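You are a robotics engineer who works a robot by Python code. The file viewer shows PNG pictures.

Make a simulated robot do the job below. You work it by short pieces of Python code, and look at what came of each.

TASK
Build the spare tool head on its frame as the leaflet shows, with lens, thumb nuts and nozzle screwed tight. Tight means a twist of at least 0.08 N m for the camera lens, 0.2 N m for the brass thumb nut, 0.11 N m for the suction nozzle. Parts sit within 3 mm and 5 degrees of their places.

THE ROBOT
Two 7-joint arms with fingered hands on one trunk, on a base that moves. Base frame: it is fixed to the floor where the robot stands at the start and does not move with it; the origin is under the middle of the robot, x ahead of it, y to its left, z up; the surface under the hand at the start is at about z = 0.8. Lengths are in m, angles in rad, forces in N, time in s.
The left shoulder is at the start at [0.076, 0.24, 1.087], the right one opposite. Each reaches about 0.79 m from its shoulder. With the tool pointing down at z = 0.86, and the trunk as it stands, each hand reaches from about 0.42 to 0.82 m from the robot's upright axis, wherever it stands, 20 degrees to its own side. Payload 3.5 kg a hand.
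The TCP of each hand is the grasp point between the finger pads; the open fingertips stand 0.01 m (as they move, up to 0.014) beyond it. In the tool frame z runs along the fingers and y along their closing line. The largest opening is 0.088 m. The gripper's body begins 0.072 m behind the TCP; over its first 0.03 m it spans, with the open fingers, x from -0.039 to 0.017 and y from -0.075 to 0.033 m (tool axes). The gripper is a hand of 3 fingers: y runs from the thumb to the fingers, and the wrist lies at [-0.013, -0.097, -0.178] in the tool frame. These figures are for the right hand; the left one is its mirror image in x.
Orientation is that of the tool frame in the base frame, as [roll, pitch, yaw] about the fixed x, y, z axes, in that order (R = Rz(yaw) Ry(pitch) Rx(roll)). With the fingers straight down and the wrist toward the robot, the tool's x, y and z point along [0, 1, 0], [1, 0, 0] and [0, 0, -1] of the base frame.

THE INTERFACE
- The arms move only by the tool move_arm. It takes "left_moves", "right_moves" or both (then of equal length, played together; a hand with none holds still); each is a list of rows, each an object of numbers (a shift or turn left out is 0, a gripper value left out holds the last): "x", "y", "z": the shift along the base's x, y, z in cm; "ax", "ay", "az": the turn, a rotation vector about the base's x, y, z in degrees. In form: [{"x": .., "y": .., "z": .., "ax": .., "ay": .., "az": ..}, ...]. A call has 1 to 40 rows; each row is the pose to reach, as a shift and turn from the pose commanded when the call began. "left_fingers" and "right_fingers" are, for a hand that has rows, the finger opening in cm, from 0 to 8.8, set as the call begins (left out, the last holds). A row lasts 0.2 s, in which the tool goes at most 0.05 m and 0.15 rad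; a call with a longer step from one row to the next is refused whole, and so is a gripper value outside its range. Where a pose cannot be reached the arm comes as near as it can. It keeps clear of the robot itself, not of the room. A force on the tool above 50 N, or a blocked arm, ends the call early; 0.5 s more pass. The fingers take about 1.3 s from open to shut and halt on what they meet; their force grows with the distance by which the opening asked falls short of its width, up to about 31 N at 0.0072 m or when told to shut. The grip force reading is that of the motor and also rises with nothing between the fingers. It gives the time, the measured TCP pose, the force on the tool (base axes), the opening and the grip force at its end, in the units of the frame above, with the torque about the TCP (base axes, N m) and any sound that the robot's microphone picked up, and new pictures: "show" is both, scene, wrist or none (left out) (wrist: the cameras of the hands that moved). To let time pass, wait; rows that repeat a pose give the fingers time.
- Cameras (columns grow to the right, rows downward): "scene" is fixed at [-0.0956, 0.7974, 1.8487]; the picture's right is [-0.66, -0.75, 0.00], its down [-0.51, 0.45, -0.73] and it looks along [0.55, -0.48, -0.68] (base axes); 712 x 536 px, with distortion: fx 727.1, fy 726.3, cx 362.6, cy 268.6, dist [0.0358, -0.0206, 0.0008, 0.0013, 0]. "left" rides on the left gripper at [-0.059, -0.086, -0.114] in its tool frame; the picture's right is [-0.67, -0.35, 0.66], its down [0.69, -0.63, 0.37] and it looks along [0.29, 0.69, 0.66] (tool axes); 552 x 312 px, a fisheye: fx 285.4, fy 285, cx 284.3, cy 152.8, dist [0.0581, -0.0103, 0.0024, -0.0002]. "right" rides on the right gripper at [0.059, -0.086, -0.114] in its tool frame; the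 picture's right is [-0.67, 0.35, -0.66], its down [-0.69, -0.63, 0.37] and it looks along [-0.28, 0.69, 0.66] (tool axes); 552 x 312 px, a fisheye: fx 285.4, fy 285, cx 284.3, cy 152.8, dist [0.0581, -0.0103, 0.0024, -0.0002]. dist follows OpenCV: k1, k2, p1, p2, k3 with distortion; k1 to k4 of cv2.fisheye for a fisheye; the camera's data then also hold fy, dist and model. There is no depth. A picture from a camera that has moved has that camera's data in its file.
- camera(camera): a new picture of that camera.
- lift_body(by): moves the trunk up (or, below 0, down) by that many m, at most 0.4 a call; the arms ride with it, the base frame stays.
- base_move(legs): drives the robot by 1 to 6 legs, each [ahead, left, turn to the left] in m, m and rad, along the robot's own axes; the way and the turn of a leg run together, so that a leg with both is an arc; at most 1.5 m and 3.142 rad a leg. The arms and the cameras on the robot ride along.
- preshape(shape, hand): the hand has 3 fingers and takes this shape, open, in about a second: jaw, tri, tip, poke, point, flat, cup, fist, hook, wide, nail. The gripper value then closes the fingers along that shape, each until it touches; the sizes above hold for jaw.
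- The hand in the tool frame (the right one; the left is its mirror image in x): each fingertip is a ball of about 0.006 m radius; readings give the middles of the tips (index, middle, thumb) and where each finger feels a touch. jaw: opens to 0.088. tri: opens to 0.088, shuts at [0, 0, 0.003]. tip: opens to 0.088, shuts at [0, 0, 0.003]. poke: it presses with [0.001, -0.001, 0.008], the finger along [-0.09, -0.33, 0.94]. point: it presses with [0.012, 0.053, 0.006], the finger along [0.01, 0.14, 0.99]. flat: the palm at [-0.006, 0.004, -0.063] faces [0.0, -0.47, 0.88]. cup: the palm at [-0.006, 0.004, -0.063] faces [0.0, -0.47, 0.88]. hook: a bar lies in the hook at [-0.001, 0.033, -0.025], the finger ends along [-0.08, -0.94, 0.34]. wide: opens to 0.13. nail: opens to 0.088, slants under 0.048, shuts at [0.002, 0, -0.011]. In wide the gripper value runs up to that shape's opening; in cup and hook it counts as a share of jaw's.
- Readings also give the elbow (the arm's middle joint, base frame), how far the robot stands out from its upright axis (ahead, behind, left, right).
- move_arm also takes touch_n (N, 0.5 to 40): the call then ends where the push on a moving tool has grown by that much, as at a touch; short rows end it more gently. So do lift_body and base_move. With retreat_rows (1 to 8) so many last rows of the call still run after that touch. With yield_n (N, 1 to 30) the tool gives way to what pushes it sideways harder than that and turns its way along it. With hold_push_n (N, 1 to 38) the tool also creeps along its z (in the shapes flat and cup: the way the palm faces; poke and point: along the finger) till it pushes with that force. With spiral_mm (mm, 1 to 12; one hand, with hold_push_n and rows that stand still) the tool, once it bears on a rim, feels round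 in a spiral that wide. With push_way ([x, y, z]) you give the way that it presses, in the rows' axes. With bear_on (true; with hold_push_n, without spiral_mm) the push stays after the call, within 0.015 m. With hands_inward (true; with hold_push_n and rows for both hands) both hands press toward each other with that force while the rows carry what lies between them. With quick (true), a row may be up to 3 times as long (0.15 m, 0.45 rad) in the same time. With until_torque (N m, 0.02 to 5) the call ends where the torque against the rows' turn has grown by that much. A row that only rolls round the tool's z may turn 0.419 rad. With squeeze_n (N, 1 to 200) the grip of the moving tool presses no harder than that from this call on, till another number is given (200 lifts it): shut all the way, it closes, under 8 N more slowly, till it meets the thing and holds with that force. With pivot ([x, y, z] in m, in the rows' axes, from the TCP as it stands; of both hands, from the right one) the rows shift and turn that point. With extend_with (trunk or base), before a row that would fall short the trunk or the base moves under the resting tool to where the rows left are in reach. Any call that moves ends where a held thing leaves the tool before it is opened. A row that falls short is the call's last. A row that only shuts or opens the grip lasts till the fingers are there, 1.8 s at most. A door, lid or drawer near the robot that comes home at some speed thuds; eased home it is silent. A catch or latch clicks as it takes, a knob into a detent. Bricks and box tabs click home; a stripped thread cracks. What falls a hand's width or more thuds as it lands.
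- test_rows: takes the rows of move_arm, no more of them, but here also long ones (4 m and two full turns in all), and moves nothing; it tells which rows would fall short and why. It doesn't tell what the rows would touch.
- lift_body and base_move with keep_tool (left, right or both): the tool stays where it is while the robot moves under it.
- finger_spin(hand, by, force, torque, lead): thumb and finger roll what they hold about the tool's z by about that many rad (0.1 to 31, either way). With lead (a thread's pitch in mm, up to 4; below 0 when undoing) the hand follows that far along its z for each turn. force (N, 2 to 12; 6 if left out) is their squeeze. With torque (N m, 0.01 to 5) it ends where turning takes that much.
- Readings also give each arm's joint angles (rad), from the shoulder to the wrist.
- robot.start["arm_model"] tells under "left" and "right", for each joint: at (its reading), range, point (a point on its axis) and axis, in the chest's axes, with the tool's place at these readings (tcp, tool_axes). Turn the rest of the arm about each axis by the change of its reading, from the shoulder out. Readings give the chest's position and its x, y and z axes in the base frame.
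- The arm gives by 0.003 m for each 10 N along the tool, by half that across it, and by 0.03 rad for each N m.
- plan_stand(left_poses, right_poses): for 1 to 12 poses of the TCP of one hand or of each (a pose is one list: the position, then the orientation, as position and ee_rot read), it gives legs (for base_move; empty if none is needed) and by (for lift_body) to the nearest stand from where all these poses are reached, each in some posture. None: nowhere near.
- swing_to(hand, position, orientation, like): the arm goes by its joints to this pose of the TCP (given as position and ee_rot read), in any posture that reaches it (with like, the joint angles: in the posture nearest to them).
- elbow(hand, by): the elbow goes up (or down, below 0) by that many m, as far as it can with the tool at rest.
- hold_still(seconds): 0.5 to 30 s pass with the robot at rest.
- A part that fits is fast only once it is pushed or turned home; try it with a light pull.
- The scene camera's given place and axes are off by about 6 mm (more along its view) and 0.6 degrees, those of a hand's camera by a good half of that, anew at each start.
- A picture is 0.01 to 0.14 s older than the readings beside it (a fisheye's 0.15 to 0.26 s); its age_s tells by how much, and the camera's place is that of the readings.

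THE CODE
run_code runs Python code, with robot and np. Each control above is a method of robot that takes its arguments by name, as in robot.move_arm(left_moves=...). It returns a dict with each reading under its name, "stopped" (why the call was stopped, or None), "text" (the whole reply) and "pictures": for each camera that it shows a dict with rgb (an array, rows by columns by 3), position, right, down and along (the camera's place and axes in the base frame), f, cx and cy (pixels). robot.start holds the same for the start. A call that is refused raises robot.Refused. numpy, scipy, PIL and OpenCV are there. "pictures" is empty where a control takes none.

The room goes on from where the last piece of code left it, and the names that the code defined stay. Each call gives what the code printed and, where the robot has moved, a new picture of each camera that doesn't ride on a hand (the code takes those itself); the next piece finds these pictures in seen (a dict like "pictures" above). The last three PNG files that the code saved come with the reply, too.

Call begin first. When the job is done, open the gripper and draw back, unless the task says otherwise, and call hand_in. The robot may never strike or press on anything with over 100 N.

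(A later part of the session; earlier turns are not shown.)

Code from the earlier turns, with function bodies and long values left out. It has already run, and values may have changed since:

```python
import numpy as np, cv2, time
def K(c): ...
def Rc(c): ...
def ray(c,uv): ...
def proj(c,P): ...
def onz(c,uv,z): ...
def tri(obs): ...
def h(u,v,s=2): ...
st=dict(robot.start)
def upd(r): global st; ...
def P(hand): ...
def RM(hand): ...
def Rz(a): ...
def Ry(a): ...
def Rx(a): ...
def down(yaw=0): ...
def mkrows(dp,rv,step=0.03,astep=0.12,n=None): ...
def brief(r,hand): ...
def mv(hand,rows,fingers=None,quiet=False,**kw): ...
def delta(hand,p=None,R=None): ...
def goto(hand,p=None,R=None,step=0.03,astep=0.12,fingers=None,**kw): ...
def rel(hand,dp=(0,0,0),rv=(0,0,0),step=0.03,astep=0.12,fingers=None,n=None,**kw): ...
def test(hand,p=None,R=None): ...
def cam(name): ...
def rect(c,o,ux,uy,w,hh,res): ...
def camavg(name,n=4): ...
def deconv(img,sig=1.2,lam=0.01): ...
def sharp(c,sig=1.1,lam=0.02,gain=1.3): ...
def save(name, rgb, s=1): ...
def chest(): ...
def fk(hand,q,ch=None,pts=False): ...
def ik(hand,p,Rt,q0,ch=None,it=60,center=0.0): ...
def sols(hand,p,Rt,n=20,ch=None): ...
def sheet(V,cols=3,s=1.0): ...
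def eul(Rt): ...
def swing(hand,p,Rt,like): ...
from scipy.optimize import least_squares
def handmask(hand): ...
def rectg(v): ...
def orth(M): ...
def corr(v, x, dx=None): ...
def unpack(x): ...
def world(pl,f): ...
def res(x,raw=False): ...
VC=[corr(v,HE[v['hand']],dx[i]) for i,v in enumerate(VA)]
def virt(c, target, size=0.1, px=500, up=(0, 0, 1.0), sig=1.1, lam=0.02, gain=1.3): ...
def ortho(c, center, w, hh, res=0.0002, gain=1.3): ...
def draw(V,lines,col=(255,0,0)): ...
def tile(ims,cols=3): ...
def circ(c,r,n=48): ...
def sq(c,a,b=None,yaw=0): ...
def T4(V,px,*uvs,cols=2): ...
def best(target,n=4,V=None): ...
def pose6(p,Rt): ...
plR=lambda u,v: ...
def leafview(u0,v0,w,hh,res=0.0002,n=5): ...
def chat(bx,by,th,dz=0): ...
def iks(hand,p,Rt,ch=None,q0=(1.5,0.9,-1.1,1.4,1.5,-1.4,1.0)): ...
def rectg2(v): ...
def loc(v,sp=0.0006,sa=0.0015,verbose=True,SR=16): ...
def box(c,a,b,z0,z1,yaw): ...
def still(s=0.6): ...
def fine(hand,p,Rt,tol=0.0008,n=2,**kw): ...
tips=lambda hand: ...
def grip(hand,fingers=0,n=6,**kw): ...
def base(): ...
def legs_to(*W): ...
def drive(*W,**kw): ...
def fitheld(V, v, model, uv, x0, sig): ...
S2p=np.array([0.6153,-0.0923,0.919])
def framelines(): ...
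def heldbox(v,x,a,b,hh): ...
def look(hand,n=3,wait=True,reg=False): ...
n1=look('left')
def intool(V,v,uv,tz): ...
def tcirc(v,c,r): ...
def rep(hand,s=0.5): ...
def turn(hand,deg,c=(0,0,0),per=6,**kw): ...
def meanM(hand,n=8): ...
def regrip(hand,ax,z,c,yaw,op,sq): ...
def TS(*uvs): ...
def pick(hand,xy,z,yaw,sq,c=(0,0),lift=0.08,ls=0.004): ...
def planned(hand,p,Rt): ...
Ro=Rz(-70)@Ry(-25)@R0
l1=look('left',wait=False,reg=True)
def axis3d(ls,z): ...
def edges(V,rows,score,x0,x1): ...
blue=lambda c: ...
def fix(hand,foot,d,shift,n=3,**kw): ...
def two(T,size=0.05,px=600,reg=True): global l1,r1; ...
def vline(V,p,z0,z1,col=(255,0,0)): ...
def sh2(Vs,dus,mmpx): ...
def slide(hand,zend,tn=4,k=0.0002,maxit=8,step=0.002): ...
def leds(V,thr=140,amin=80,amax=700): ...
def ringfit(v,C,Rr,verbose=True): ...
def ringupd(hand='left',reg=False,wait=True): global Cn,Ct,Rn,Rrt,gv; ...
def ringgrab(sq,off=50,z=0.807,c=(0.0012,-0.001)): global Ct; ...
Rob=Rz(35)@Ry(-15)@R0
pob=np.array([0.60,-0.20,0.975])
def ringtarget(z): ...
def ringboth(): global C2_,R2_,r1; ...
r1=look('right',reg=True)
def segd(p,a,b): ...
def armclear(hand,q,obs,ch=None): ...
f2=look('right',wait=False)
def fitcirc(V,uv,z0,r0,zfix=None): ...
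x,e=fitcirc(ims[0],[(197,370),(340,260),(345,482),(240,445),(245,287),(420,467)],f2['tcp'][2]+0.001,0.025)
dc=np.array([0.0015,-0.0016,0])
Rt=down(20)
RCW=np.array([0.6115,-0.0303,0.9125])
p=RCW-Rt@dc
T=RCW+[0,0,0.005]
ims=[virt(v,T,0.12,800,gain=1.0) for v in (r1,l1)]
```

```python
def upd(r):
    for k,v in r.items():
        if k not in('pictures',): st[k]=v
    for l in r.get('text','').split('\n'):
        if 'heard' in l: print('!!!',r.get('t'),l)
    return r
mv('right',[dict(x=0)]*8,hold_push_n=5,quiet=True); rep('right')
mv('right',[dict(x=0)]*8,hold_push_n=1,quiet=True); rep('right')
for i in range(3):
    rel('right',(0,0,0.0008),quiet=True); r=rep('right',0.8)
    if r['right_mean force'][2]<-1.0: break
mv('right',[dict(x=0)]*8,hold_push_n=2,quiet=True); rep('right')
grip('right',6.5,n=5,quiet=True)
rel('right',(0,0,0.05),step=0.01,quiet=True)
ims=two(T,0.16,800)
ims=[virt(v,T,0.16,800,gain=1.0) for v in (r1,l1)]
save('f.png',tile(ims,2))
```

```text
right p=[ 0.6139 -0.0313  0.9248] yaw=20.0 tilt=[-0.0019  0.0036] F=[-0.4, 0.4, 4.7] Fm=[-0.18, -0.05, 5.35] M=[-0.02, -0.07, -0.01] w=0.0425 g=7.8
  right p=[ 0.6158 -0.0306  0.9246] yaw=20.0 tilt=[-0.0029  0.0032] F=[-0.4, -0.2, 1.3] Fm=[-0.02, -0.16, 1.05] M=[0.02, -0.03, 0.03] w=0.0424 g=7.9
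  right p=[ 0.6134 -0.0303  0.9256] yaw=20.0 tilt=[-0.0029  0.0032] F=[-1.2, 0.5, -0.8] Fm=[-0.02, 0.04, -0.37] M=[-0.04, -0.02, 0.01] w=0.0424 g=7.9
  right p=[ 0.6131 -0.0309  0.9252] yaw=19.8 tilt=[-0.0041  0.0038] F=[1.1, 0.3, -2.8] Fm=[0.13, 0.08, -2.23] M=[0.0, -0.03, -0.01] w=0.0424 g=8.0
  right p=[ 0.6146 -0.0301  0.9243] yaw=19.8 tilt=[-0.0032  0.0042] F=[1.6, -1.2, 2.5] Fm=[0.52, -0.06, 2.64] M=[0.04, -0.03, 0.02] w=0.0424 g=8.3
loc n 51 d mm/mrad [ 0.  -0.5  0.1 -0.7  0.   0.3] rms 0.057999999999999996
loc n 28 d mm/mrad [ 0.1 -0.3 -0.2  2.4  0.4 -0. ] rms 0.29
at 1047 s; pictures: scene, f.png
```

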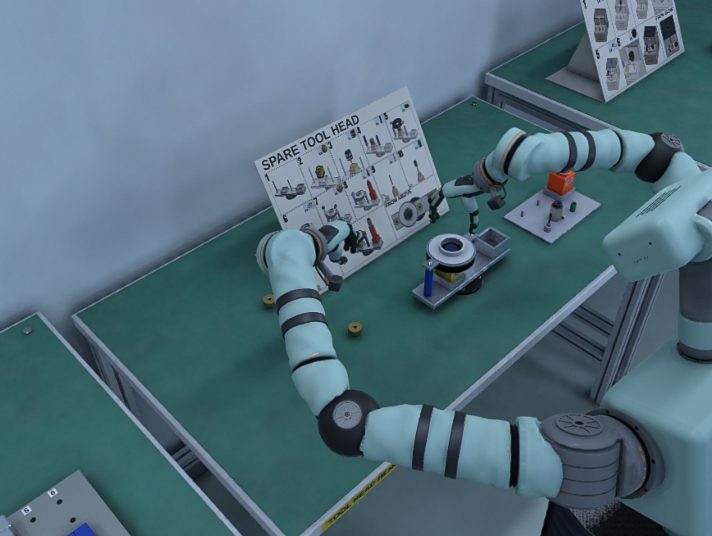

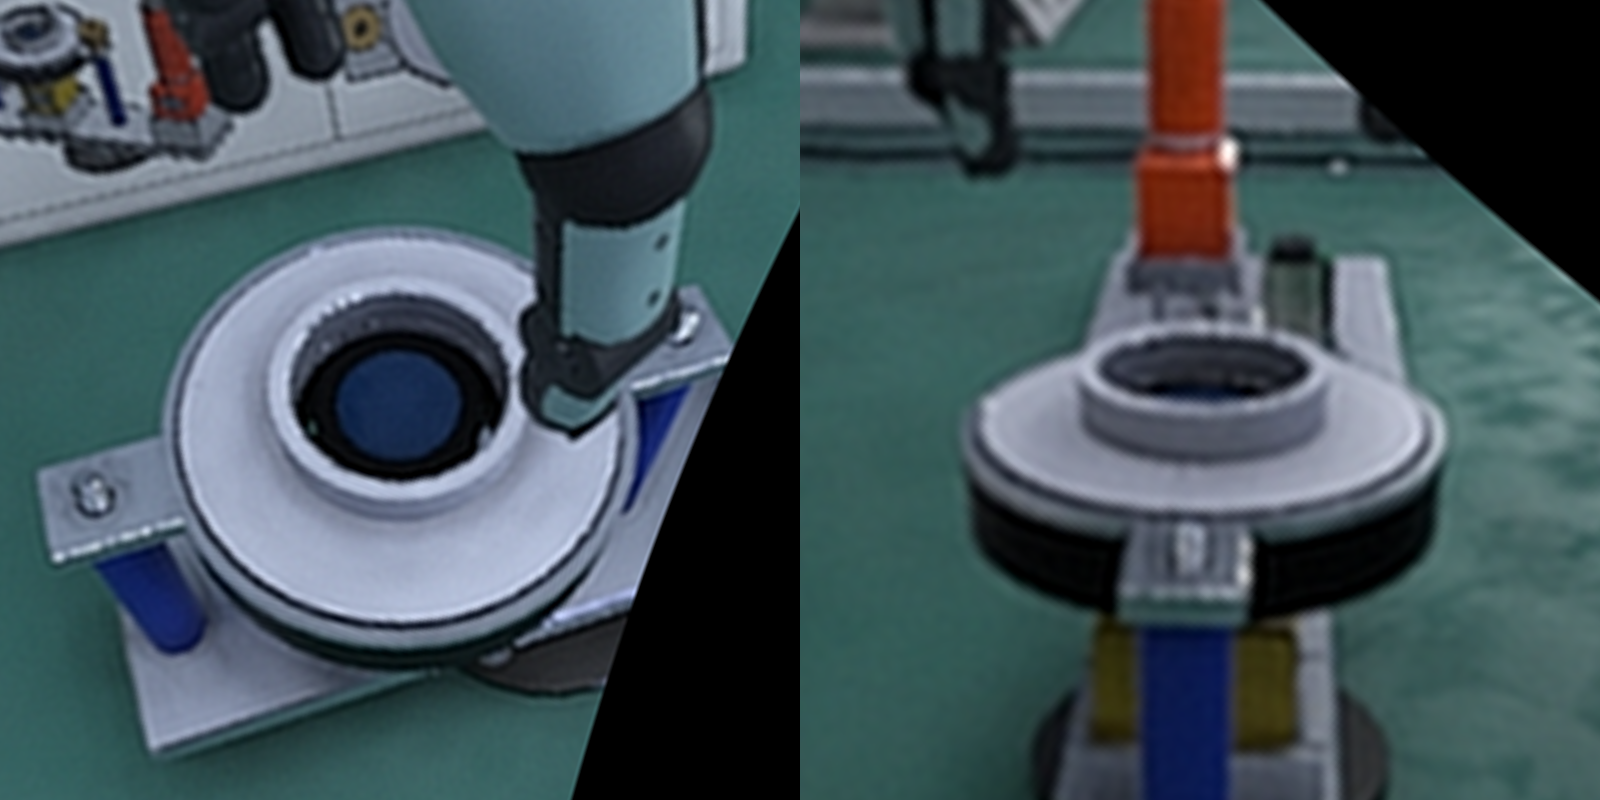

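```python
goto('right',pob,Rob,fingers=1.0,quiet=True); print(st['right_joint angles'],st['right_elbow'])
goto('left',(0.66,0.23,0.95),down(-35),quiet=True)
goto('left',(0.66,0.235,0.875),down(-35),fingers=4.2,quiet=True); n2=look('left',reg=True)
goto('left',(0.62,0.24,0.875),down(20),quiet=True); n3=look('left',reg=True)
goto('left',(0.72,0.33,0.88),down(0),quiet=True); n4=look('left',reg=True)
t1=np.array([0.638,0.186,0.812]); t2=np.array([0.803,0.268,0.812])
ims=[virt(v,t1,0.05,400,gain=1.1) for v in (n1,n2,n3,VC[23])]+[virt(v,t2,0.05,400,gain=1.1) for v in (n4,VC[23],VC[20],r1)]
ims[-1]=virt(look('right',wait=False,reg=True),t1,0.05,400)
save('f.png',tile(ims,4))
```

```text
[1.539, 1.463, -0.848, 1.932, 1.796, -1.054, 0.614] [0.291, -0.4853, 1.0573]
loc n 21 d mm/mrad [ 1.  -0.1  0.4 -0.1 -0.2  0.5] rms 0.064
loc: too few 1
loc: too few 0
loc n 85 d mm/mrad [-0.2 -0.4 -0.5  0.5  0.6 -0.3] rms 0.057999999999999996
at 1057 s; pictures: scene, f.png
```

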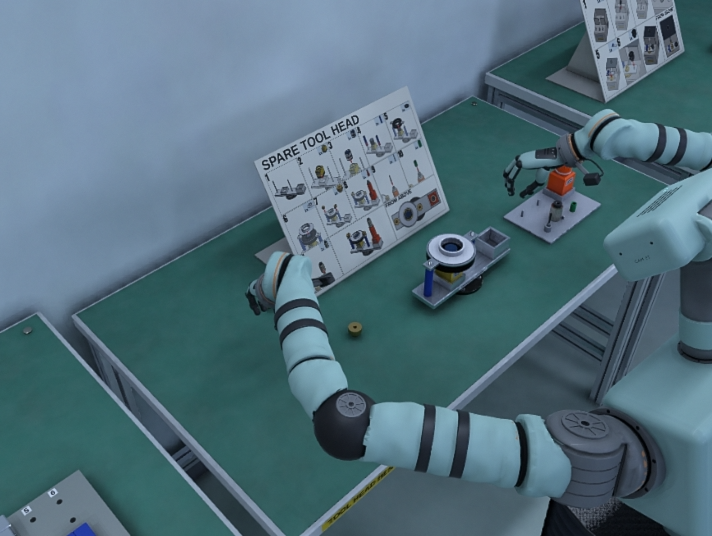

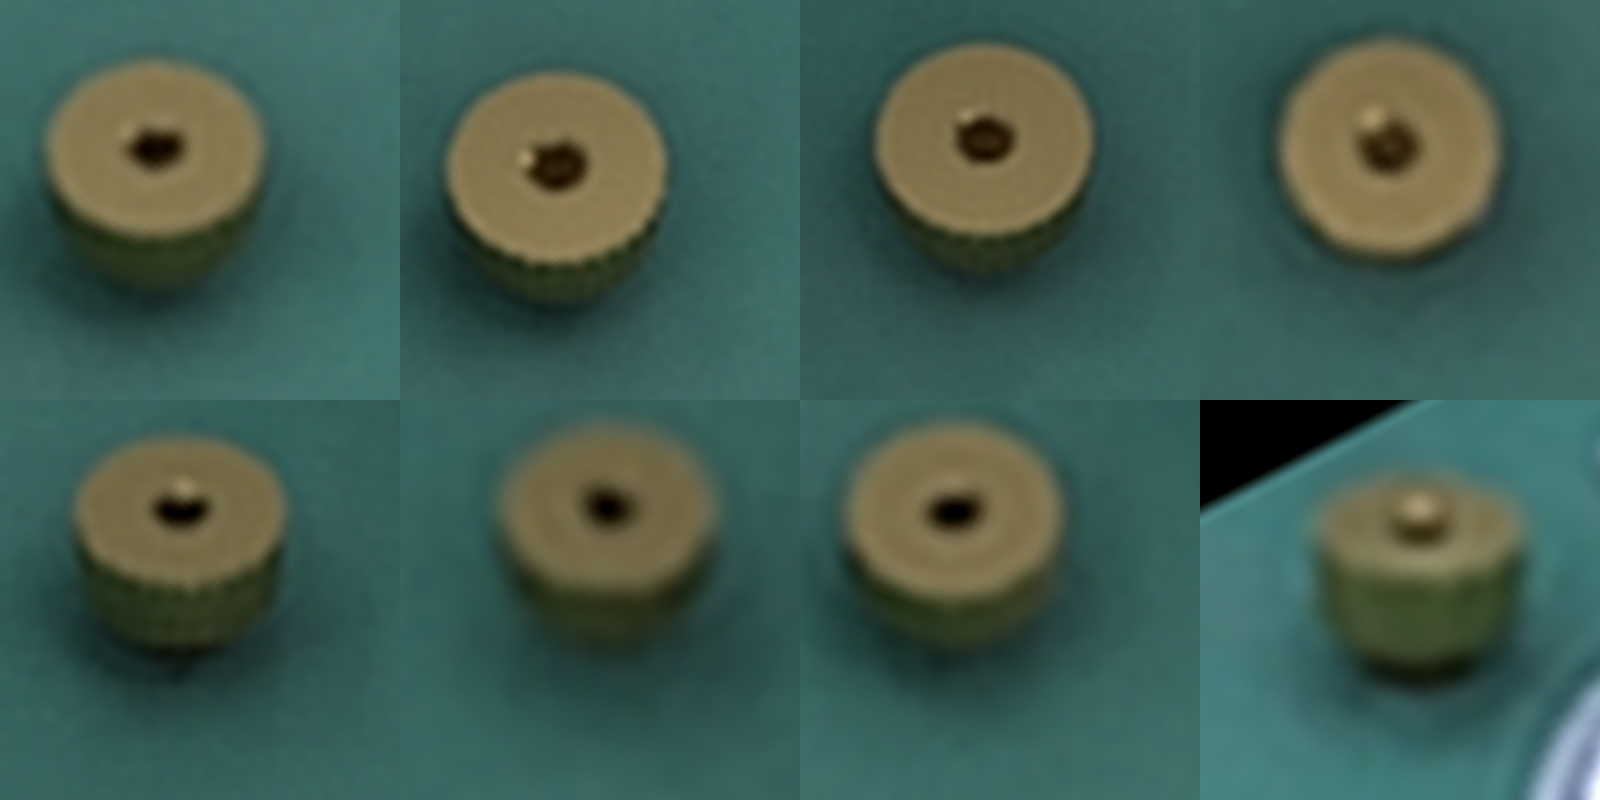

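```python
N1,e=T4(ims,400,(155,146),(556,164),(984,137),(1389,145),(1419,524),cols=4); print(N1,e)
N2,e=T4(ims,400,(181,508),(607,506),(954,510),cols=4); print(N2,e)
for yaw in (20,-20,-60,-90): print(yaw,iks('left',(S2p[0],S2p[1],0.935),down(yaw)))
goto('left',(0.66,0.22,0.88),down(-10),quiet=True)
nc=np.array([0.0,-0.0012,0]); Rt=down(-10); p=N1-Rt@nc
fine('left',(p[0],p[1],0.845),Rt,step=0.012)
v=look('left',wait=False); V=virt(v,N1,0.08,600)
save('f.png',draw(V,[circ(N1,0.013),[N1]]+[[t] for t in tips('left')])['rgb'])
print(v['R'].T@(N1-v['tcp']))
```

```text
[0.6417 0.1902 0.8193] [0.7 0.4 0.4 0.4 0.7]
[0.8116 0.2712 0.8198] [0.8 0.5 0.7]
20 (array([ 2.22,  0.33, -1.46,  1.15,  1.9 , -1.92,  2.26]), np.float64(0.0), np.float64(0.73), array([0.41, 0.15, 1.11]))
-20 (array([ 1.96,  0.48, -1.13,  1.37,  1.6 , -1.66,  1.48]), np.float64(0.0), np.float64(0.88), array([0.43, 0.22, 1.06]))
-60 (array([ 1.79,  0.44, -0.83,  1.24,  1.77, -1.57,  0.53]), np.float64(0.0), np.float64(0.85), array([0.43, 0.23, 1.01]))
-90 (array([ 1.79,  0.27, -0.56,  0.91,  1.99, -1.86, -0.07]), np.float64(0.0), np.float64(0.67), array([0.43, 0.18, 1.  ]))
[1062.7] left p=[0.6432 0.1899 0.8444] yaw=-10.2 zax=[-0.0035  0.0006 -1.    ] F=[0.3, 0.3, 0.9] M=[0.01, 0.01, 0.0] w=0.0415 g=0.0 stop=None
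[ 0.0001 -0.0014  0.0254]
at 1063 s; pictures: scene, f.png
```

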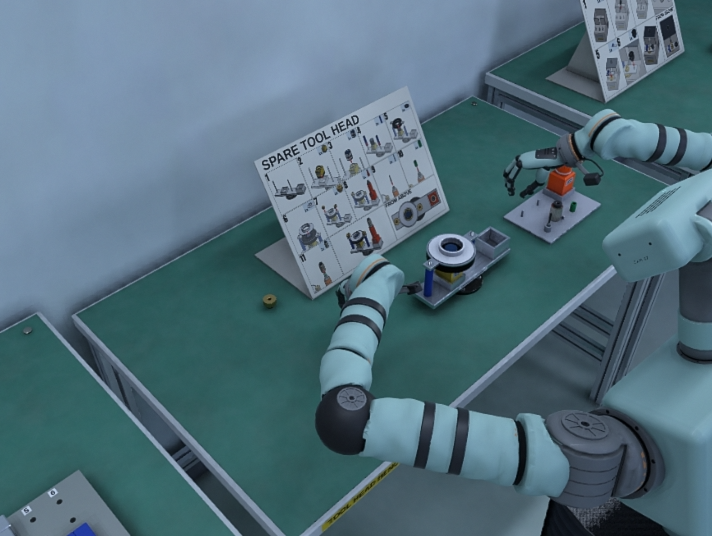

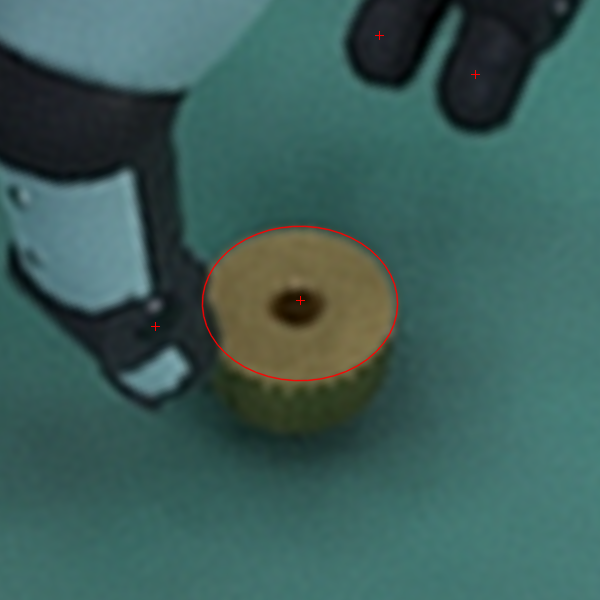

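```python
g=pick('left',N1,0.8162,-10,9,c=nc)
if g is not None:
    v0=look('left',wait=False); GZ=v0['tcp'][2]
    rel('left',(0,0,0.02),step=0.004,quiet=True); rep('left')
    v=look('left',wait=False); V=virt(v,v['tcp'],0.06,600); V0=virt(v0,v0['tcp'],0.06,600)
    goto('left',(0.63,0.17,0.97),down(-10),step=0.02,quiet=True)
    Rt=down(-15); p=S2p-Rt@nc
    goto('left',(p[0],p[1],0.97),Rt,step=0.02,quiet=True)
    fine('left',(p[0],p[1],0.946),Rt,step=0.008)
    T=S2p+[0,0,0.012]; ims=two(T,0.06,600)
    save('f.png',tile([V0,V]+[vline(V_,S2p,0.9,0.96) for V_ in ims],2))
```

```text
left p=[0.6436 0.1895 0.8166] yaw=-10.2 tilt=[ 0.0009 -0.0042] F=[-0.5, -0.1, -0.7] Fm=[0.07, 0.07, 0.21] M=[0.03, 0.01, 0.0] w=0.0192 g=6.6
  touch [[-0.0037, 0.0104, 0.0028], [0.0057, 0.0113, 0.0027], [-0.0004, -0.0134, 0.0033]]
  left p=[0.6412 0.1886 0.8383] yaw=-10.2 tilt=[ 0.0009 -0.0042] F=[-0.1, 0.8, -0.3] Fm=[0.1, 0.01, -0.41] M=[0.0, -0.05, -0.01] w=0.0192 g=6.5
[1081.1] left p=[ 0.6154 -0.0939  0.9464] yaw=-15.1 zax=[-0.0009  0.0065 -1.    ] F=[-0.4, -0.1, -0.7] M=[-0.03, 0.0, -0.02] w=0.0198 g=8.7 stop=None
   > left_touch: [[-0.0052, 0.0099, 0.0029], [0.0057, 0.0114, 0.0036], [0.0012, -0.0127, 0.0021]]
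loc n 50 d mm/mrad [-0.3 -1.   0.2  1.3 -0.3 -1. ] rms 0.332
loc n 34 d mm/mrad [ 0.8  0.1 -0.1 -0.1  0.9 -1. ] rms 0.08800000000000001
at 1082 s; pictures: scene, f.png
```

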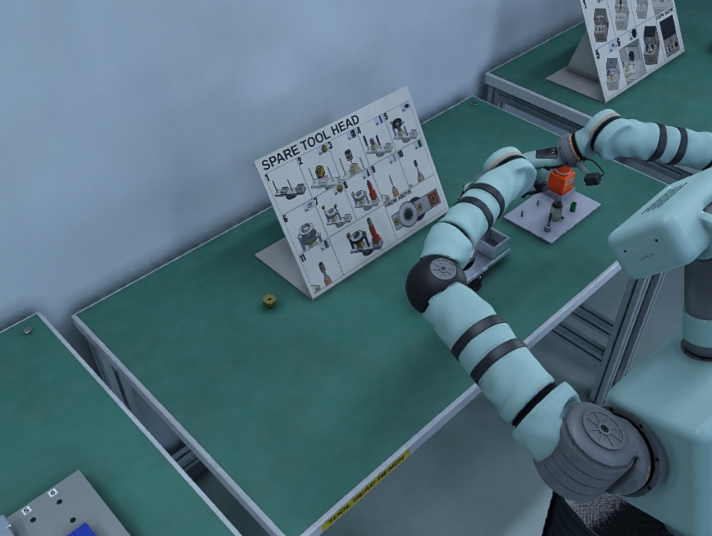

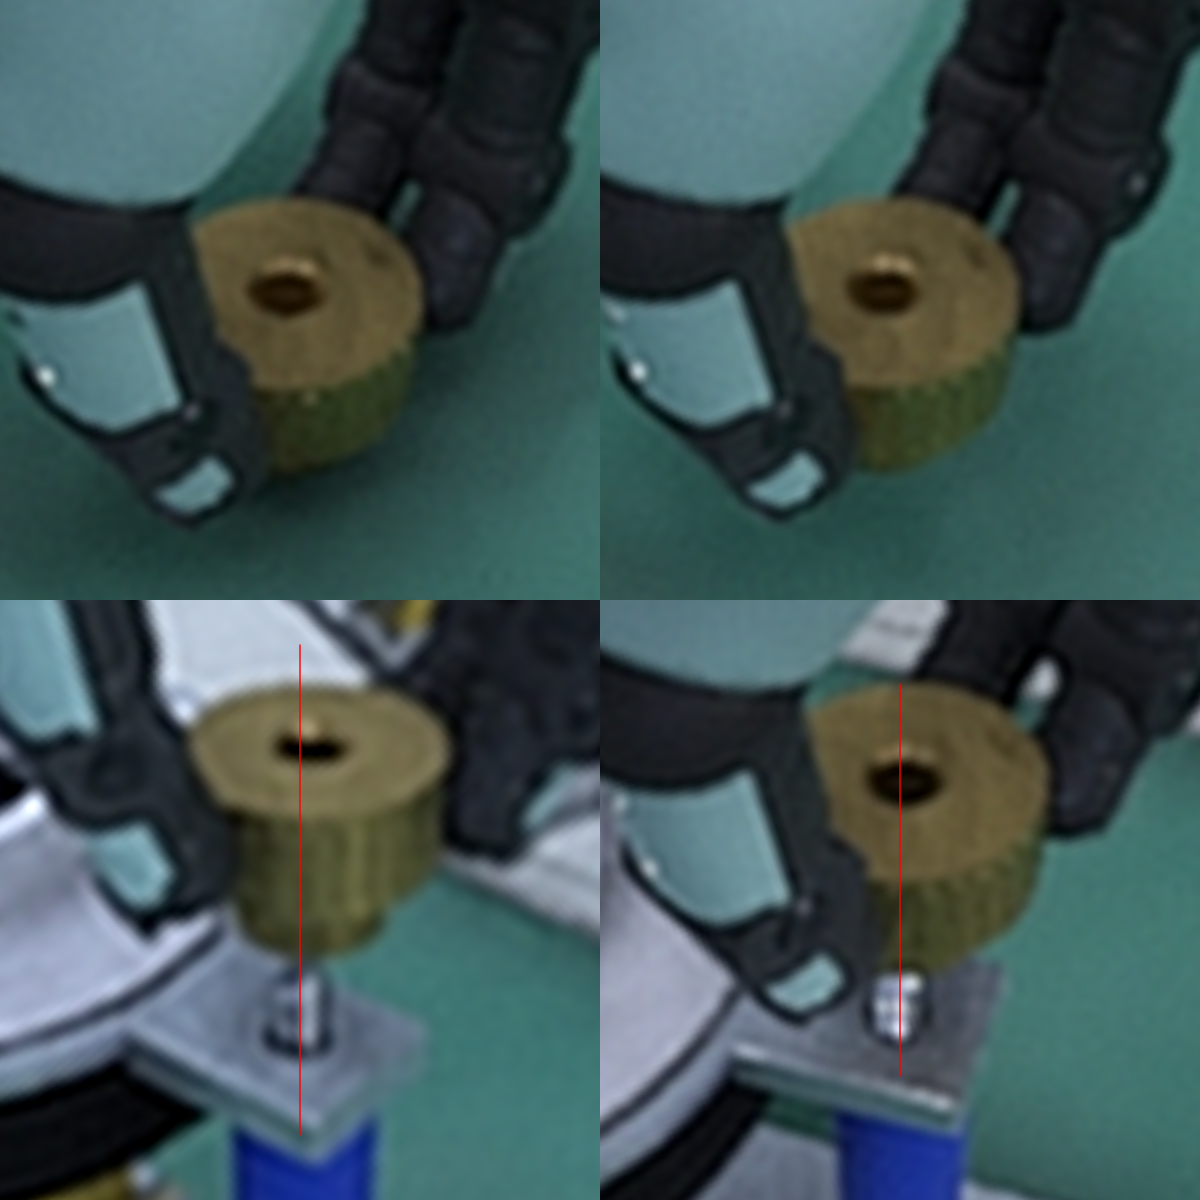

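```python
nh,e=T4([None,None]+ims,600,(314,743),(905,777)); print(nh,e)
sb,e=T4([None,None]+ims,600,(300,1032),(897,1016)); print(sb,e)
print(onz(ims[1],(305,177),l1['tcp'][2]+0.0028),onz(ims[0],(314,143),l1['tcp'][2]+0.0028), l1['tcp'])
print(onz(ims[1],(297,416),0.9125),onz(ims[0],(300,432),0.9125))
```

```text
[ 0.6159 -0.093   0.9488] [0.6 0.6]
[ 0.6135 -0.0932  0.9151] [0.7 0.7]
[ 0.6156 -0.0927  0.9482] [ 0.6175 -0.0922  0.9482] [ 0.6164 -0.0941  0.9454]
[ 0.6145 -0.0923  0.9125] [ 0.6168 -0.091   0.9125]
at 1082 s; pictures: none, as the robot has not moved
```

```python
rel('left',(-0.0009,0.0007,-0.003),n=3,quiet=True); rep('left')
ims0=two(T,0.06,600)
r=rel('left',(0,0,-0.012),step=0.0007,touch_n=2); rep('left')
ims=two(T,0.06,600)
save('f.png',tile([vline(V_,S2p,0.9,0.96) for V_ in ims0+ims],2))
```

```text
left p=[ 0.6142 -0.0938  0.9439] yaw=-15.1 tilt=[-0.0009  0.0065] F=[-0.8, 0.0, -0.8] Fm=[0.07, -0.18, -0.62] M=[0.02, 0.01, -0.02] w=0.0195 g=6.4
loc n 48 d mm/mrad [-0.3 -0.9  0.2  1.2 -0.6 -1.2] rms 0.18600000000000003
loc n 35 d mm/mrad [ 0.5 -0.2 -0.4  0.4  1.1 -1.7] rms 0.082
[1087.0] left p=[ 0.6169 -0.0945  0.9349] yaw=-15.3 zax=[ 0.0008  0.005  -1.    ] F=[0.6, -0.2, -1.6] M=[0.02, -0.02, 0.01] w=0.02 g=6.7 stop=stopped in row 14 (left hand): the force on the tool changed by as much as was asked; the commanded pose now lies on the row's line, as far along as the tool got
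   > left_touch: [[-0.0042, 0.0105, 0.0024], [0.0071, 0.0122, 0.0028], [0.0006, -0.013, 0.0021]]
   > left joints allow a turn about the tool's z of: [1.571, -0.873]
   > stopped in row 14 (left hand): the force on the tool changed by as much as was asked; the commanded pose now lies on the row's line, as far along as the tool got
  left p=[ 0.6169 -0.0944  0.9349] yaw=-15.3 tilt=[0.0008 0.005 ] F=[1.7, 0.6, -0.8] Fm=[0.52, -0.66, -0.94] M=[0.0, -0.03, -0.01] w=0.0199 g=7.0
loc n 50 d mm/mrad [-0.2 -0.9  0.2  1.2 -0.5 -1. ] rms 0.27799999999999997
loc n 34 d mm/mrad [ 0.   0.8 -0.1  0.5  0.5 -0.1] rms 0.09200000000000001
at 1088 s; pictures: scene, f.png
```

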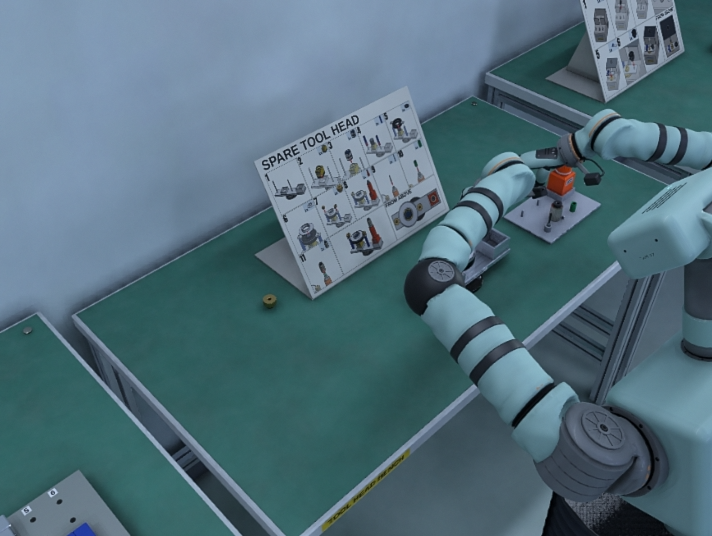

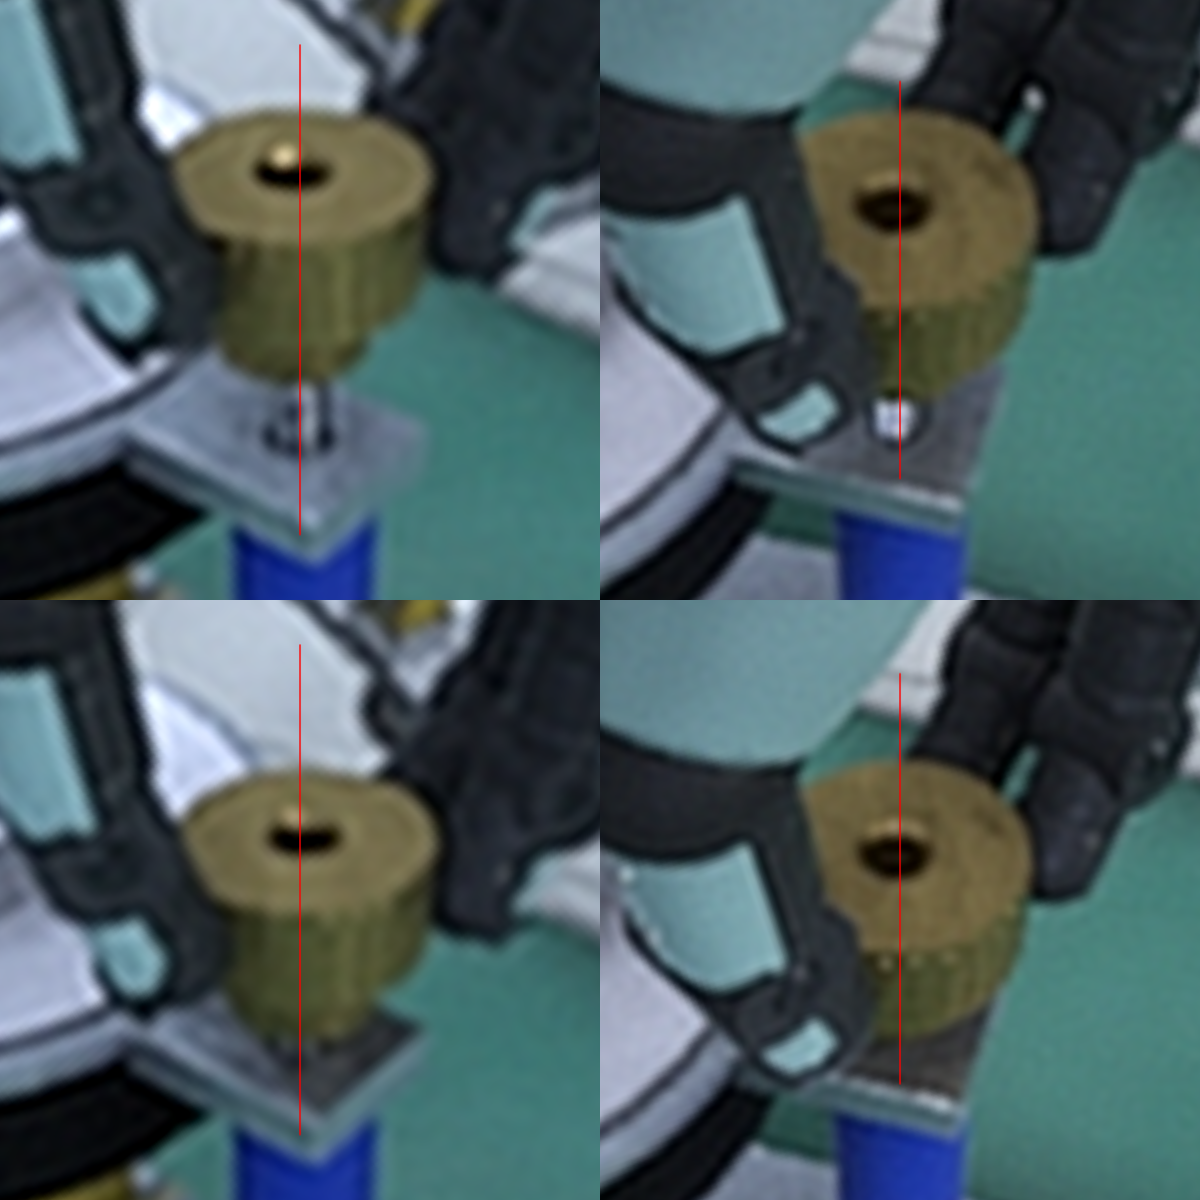

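```python
fix('left',S2p,np.r_[RM('left')[:2,1]*0.035,1],(0,0,0),n=2); rep('left')
mv('left',[dict(x=0)]*6,hold_push_n=3,quiet=True); rep('left')
nc2=np.array([0,-0.0008,0.016])
r=turn('left',-70,nc2,per=3,hold_push_n=3,until_torque=0.12); rep('left')
for i in range(4):
    rel('left',(0,0,0.001),quiet=True); r=rep('left',0.8)
    if r['left_mean force'][2]<-2: break
mv('left',[dict(x=0)]*6,hold_push_n=1.5,quiet=True); rep('left')
ims=two(T,0.06,600,reg=False)
save('f.png',tile([vline(V_,S2p,0.9,0.96) for V_ in ims],2))
```

```text
left p=[ 0.6152 -0.0932  0.9358] yaw=-15.4 tilt=[ 0.032  -0.0026] F=[1.3, 0.5, -0.9] Fm=[1.87, 0.87, -0.72] M=[0.0, 0.0, 0.01] w=0.0196 g=6.6
  left p=[ 0.6151 -0.0931  0.9355] yaw=-15.3 tilt=[ 0.0311 -0.0023] F=[1.2, -1.4, 2.3] Fm=[1.34, -0.52, 2.55] M=[0.01, 0.01, 0.01] w=0.019 g=8.7
turn -70 M [0.04, 0.03, 0.01] F [-1.4, 2.8, 3.5] stop None []
  left p=[ 0.6136 -0.0928  0.9339] yaw=-85.2 tilt=[ 0.0046 -0.0313] F=[-3.0, 4.1, 2.2] Fm=[-2.13, 4.04, 3.2] M=[0.08, -0.01, 0.04] w=0.0188 g=8.8
  left p=[ 0.6133 -0.0928  0.9338] yaw=-85.2 tilt=[ 0.0046 -0.0313] F=[-1.4, 3.1, 3.9] Fm=[-1.39, 4.04, 2.35] M=[0.06, 0.02, 0.04] w=0.0188 g=9.0
  left p=[ 0.6138 -0.0923  0.9349] yaw=-85.3 tilt=[ 0.0045 -0.0303] F=[-3.4, 3.5, 1.3] Fm=[-2.83, 4.59, 1.17] M=[0.0, 0.04, 0.0] w=0.0179 g=9.0
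  left p=[ 0.6136 -0.0922  0.9353] yaw=-85.3 tilt=[ 0.0045 -0.0303] F=[-1.5, 3.9, -0.4] Fm=[-2.0, 4.18, -0.66] M=[0.0, -0.02, 0.04] w=0.0181 g=9.1
  left p=[ 0.6149 -0.0936  0.934 ] yaw=-85.3 tilt=[ 0.0035 -0.0304] F=[-3.1, 4.8, -2.1] Fm=[-3.01, 4.65, -2.5] M=[0.02, -0.02, 0.04] w=0.0177 g=8.8
  left p=[ 0.6132 -0.0932  0.9345] yaw=-85.2 tilt=[ 0.0036 -0.0304] F=[-2.6, 4.0, 0.6] Fm=[-1.67, 4.14, 0.82] M=[0.01, 0.04, 0.03] w=0.0177 g=8.8
at 1104 s; pictures: scene, f.png
```

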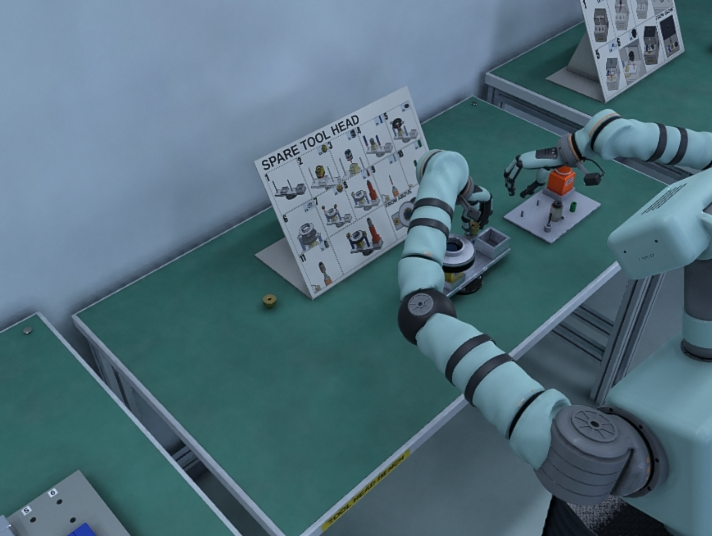

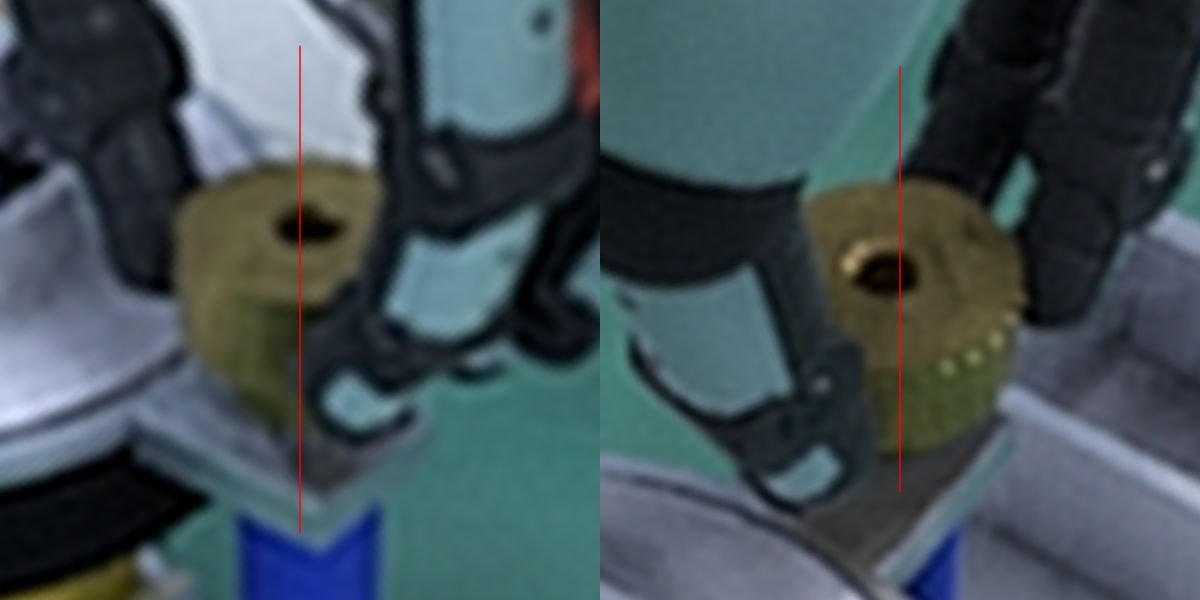

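```python
grip('left',3.8,n=5,quiet=True)
rel('left',(0,0,0.035),step=0.008,quiet=True)
goto('left',(S2p[0],S2p[1],0.97),down(-10),quiet=True)
upd(robot.preshape(shape='tip',hand='left'))
grip('left',3.6,n=6,squeeze_n=200,quiet=True)
ims=two(T,0.06,600)
S2a=np.array([0.6154,-0.0923,0])
fine('left',(S2a[0],S2a[1],0.9345),down(-10),step=0.006,touch_n=3,n=3)
ims+=two(T,0.06,600)
save('f.png',tile([vline(V_,S2p,0.9,0.96) for V_ in ims],2))
print(st['left_fingertips'],l1['R'].T@(np.r_[S2a[:2],0.932]-l1['tcp']))
```

```text
loc n 47 d mm/mrad [-0.1 -0.8 -0.2  0.3  0.2 -1.4] rms 0.07600000000000001
loc n 34 d mm/mrad [-0.5 -0.  -0.6  0.7  1.4 -1. ] rms 0.068
[1120.0] left p=[ 0.6156 -0.0932  0.9327] yaw=-9.7 zax=[ 0.0052 -0.0029 -1.    ] F=[1.2, -0.1, -0.2] M=[0.0, 0.06, 0.03] w=0.0339 g=0.0 stop=None
loc n 51 d mm/mrad [-0.2 -0.7 -0.3  1.1  0.3 -1. ] rms 0.11399999999999999
loc n 37 d mm/mrad [ 0.7  0.3 -0.1  0.3  0.5 -0.5] rms 0.08600000000000001
[[0.0002, 0.0235, 0.0044], [0.0066, -0.0026, -0.0388], [-0.0001, -0.0238, 0.0028]] [ 0.0002 -0.0011  0.0007]
at 1121 s; pictures: scene, f.png
```

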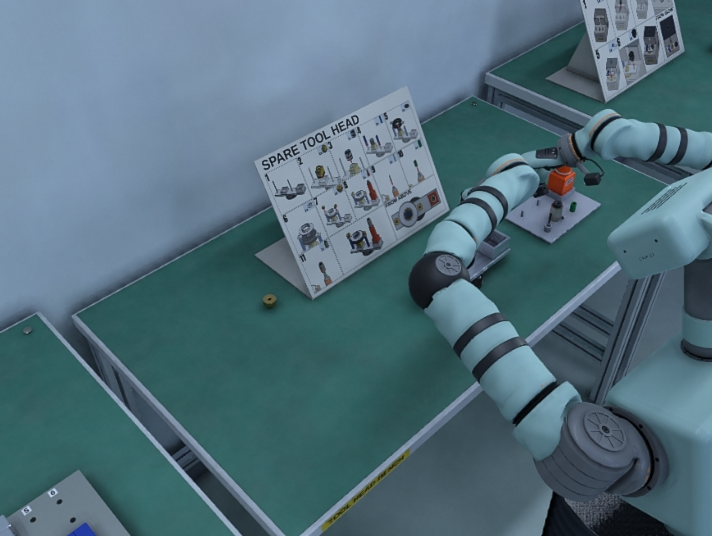

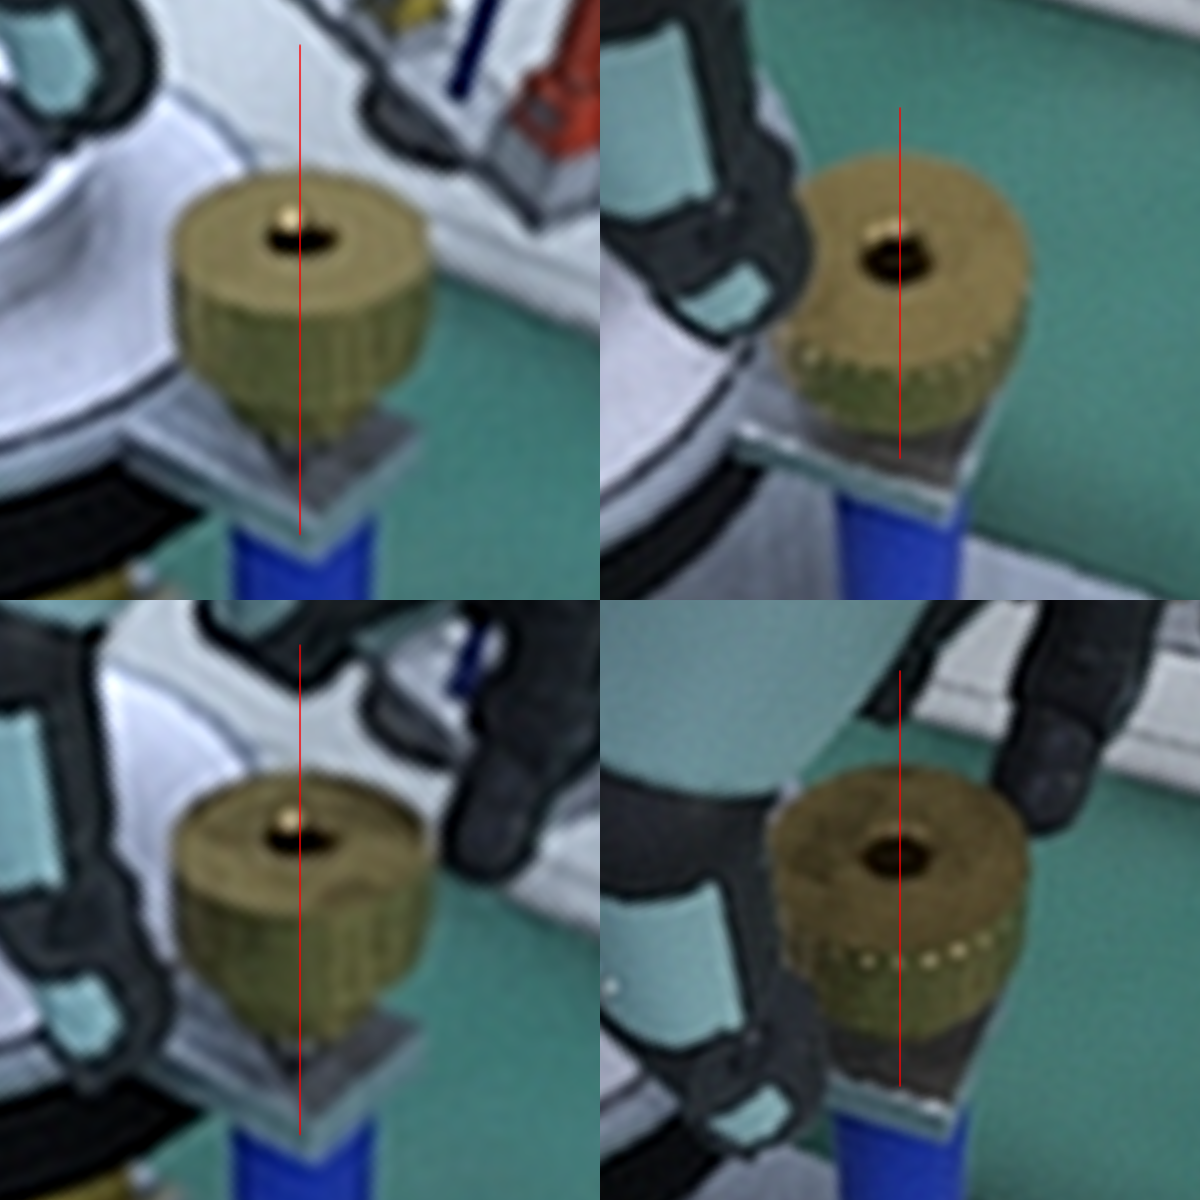

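```python
def extra(r): return [l for l in r['text'].split('\n') if l and not l.startswith(('t:','left_','right_','trunk','robot x','stands','chest')) and 'joints allow' not in l]
def spin(hand,by,**kw):
    t0=st['t']; r=upd(robot.finger_spin(hand=hand,by=by,**kw)); print('spin',by,'dt',round(r['t']-t0,1),'stop',r['stopped'],extra(r)); rep(hand); return r
def nuttop(V,guess):
    im=V['rgb']; g=im.sum(2); c=proj(V,guess); Y,X=np.mgrid[:g.shape[0],:g.shape[1]]
    m=(np.abs(X-c[0])<55)&(np.abs(Y-c[1])<70); w=np.clip(np.percentile(g[m],6)-g,0,None)*m
    uv=np.array([(w*X).sum(),(w*Y).sum()])/w.sum(); d=ray(V,uv); p=V['position']
    t=((np.array(guess)-p)[:2]@d[:2])/(d[:2]@d[:2]); return (p+t*d)[2]
print(nuttop(ims[2],(S2a[0],S2a[1],0.938)))
rel('left',(-0.0005,0.0003,0.0015),n=2,quiet=True)
r=spin('left',6.3,force=6,torque=0.1,lead=0.8)
ims=two(T,0.06,600); print(nuttop(ims[0],(S2a[0],S2a[1],0.937)))
save('f.png',tile([vline(V_,S2p,0.9,0.96) for V_ in ims],2))
```

```text
0.9378774598639112
spin 6.3 dt 26.6 stop None ['fingers rolled: 6.283', 'strokes: 12']
  left p=[ 0.6164 -0.0912  0.9349] yaw=-9.7 tilt=[ 0.0052 -0.0029] F=[0.2, -0.1, -0.3] Fm=[-0.12, -0.07, 0.32] M=[0.0, -0.02, -0.01] w=0.0309 g=0.0
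loc n 51 d mm/mrad [-0.1 -0.8 -0.3  0.6  0.2 -1.3] rms 0.06999999999999999
loc n 37 d mm/mrad [-0.  -0.1 -0.6 -0.2  1.2 -0.9] rms 0.07600000000000001
0.9364537069176606
at 1149 s; pictures: scene, f.png
```

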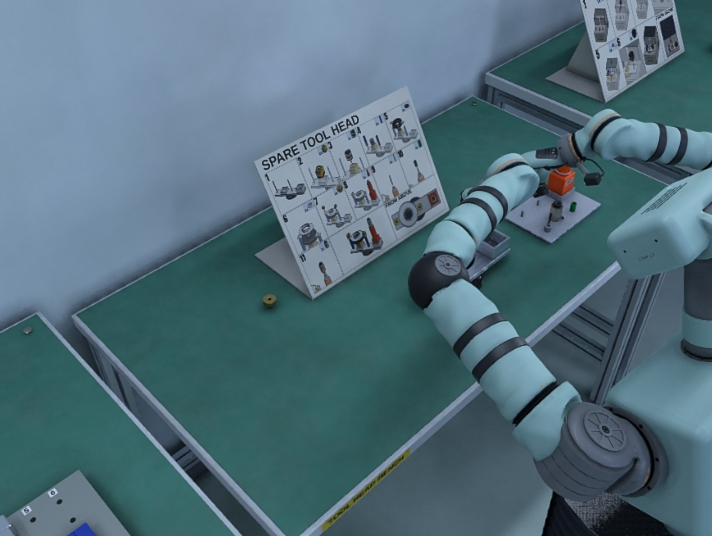

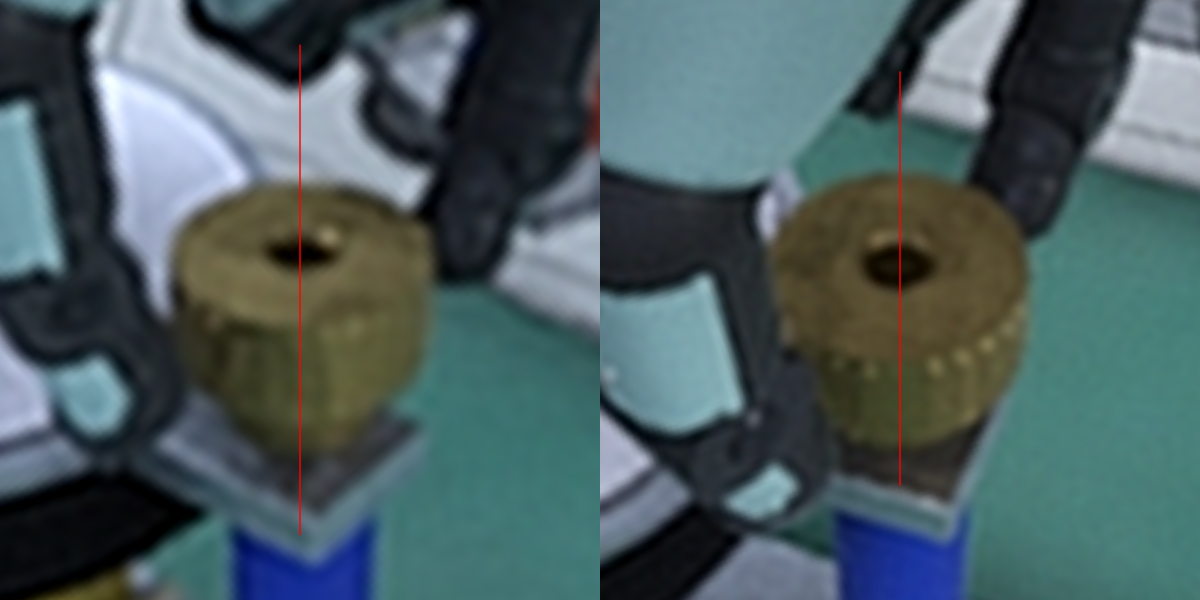

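```python
goto('left',(S2a[0]+0.0003,S2a[1],0.9335),down(-10),quiet=True); rep('left')
for k in range(4):
    r=spin('left',9,force=6,torque=0.1,lead=1.2)
    ims=two(T,0.06,600); zt=nuttop(ims[0],(S2a[0],S2a[1],0.934)); print('top',zt)
    if r['stopped'] or any('stop' in l or 'torque' in l or 'slip' in l for l in extra(r)): break
    goto('left',(S2a[0]+0.0003,S2a[1],zt-0.003),down(-10),quiet=True)
save('f.png',tile([vline(V_,S2p,0.9,0.96) for V_ in ims],2))
```

```text
left p=[ 0.6151 -0.0942  0.9323] yaw=-10.2 tilt=[-0.0038  0.0048] F=[-0.4, -0.1, 0.1] Fm=[0.52, -0.32, -0.27] M=[-0.01, -0.02, -0.03] w=0.0305 g=0.2
spin 9 dt 34.5 stop None ['fingers rolled: 9.006', 'strokes: 16']
  left p=[ 0.6149 -0.0928  0.9303] yaw=-10.2 tilt=[-0.0038  0.0048] F=[-0.1, 0.2, -0.1] Fm=[0.02, 0.12, 0.13] M=[-0.01, 0.02, 0.02] w=0.033 g=0.0
loc n 51 d mm/mrad [ 0.  -0.8 -0.3  0.6 -0.  -1.3] rms 0.248
loc n 37 d mm/mrad [ 0.1  0.2  0.1 -0.2 -0.  -0.2] rms 0.07800000000000001
top 0.9347204342504607
spin 9 dt 36.6 stop None ['fingers rolled: 8.971', 'strokes: 17']
  left p=[ 0.6151 -0.092   0.9304] yaw=-9.6 tilt=[ 0.0035 -0.0006] F=[-0.2, 0.4, -0.2] Fm=[-0.02, -0.31, 0.26] M=[-0.01, -0.02, -0.01] w=0.0327 g=0.1
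loc n 51 d mm/mrad [-0.  -0.8 -0.3  0.6 -0.  -1.3] rms 0.194
loc n 39 d mm/mrad [ 0.8 -0.5  0.   0.2  0.3 -1.9] rms 0.09200000000000001
top 0.9331548801871805
spin 9 dt 54.1 stop the twist at the wrist rose to the torque asked for ['fingers rolled: 8.884', 'strokes: 19', 'stopped: the twist at the wrist rose to the torque asked for']
  left p=[ 0.6143 -0.0935  0.9279] yaw=-9.6 tilt=[-0.0032 -0.0035] F=[0.2, 1.2, 0.1] Fm=[-0.08, 0.05, 0.1] M=[-0.02, -0.03, -0.01] w=0.0438 g=0.1
loc n 50 d mm/mrad [-0.2 -0.8 -0.2  1.1  0.8 -1.3] rms 0.328
loc n 41 d mm/mrad [ 0.8  0.1 -0.2 -0.7  0.8 -0.6] rms 0.06999999999999999
top 0.9332387148174378
at 1280 s; pictures: scene, f.png
```

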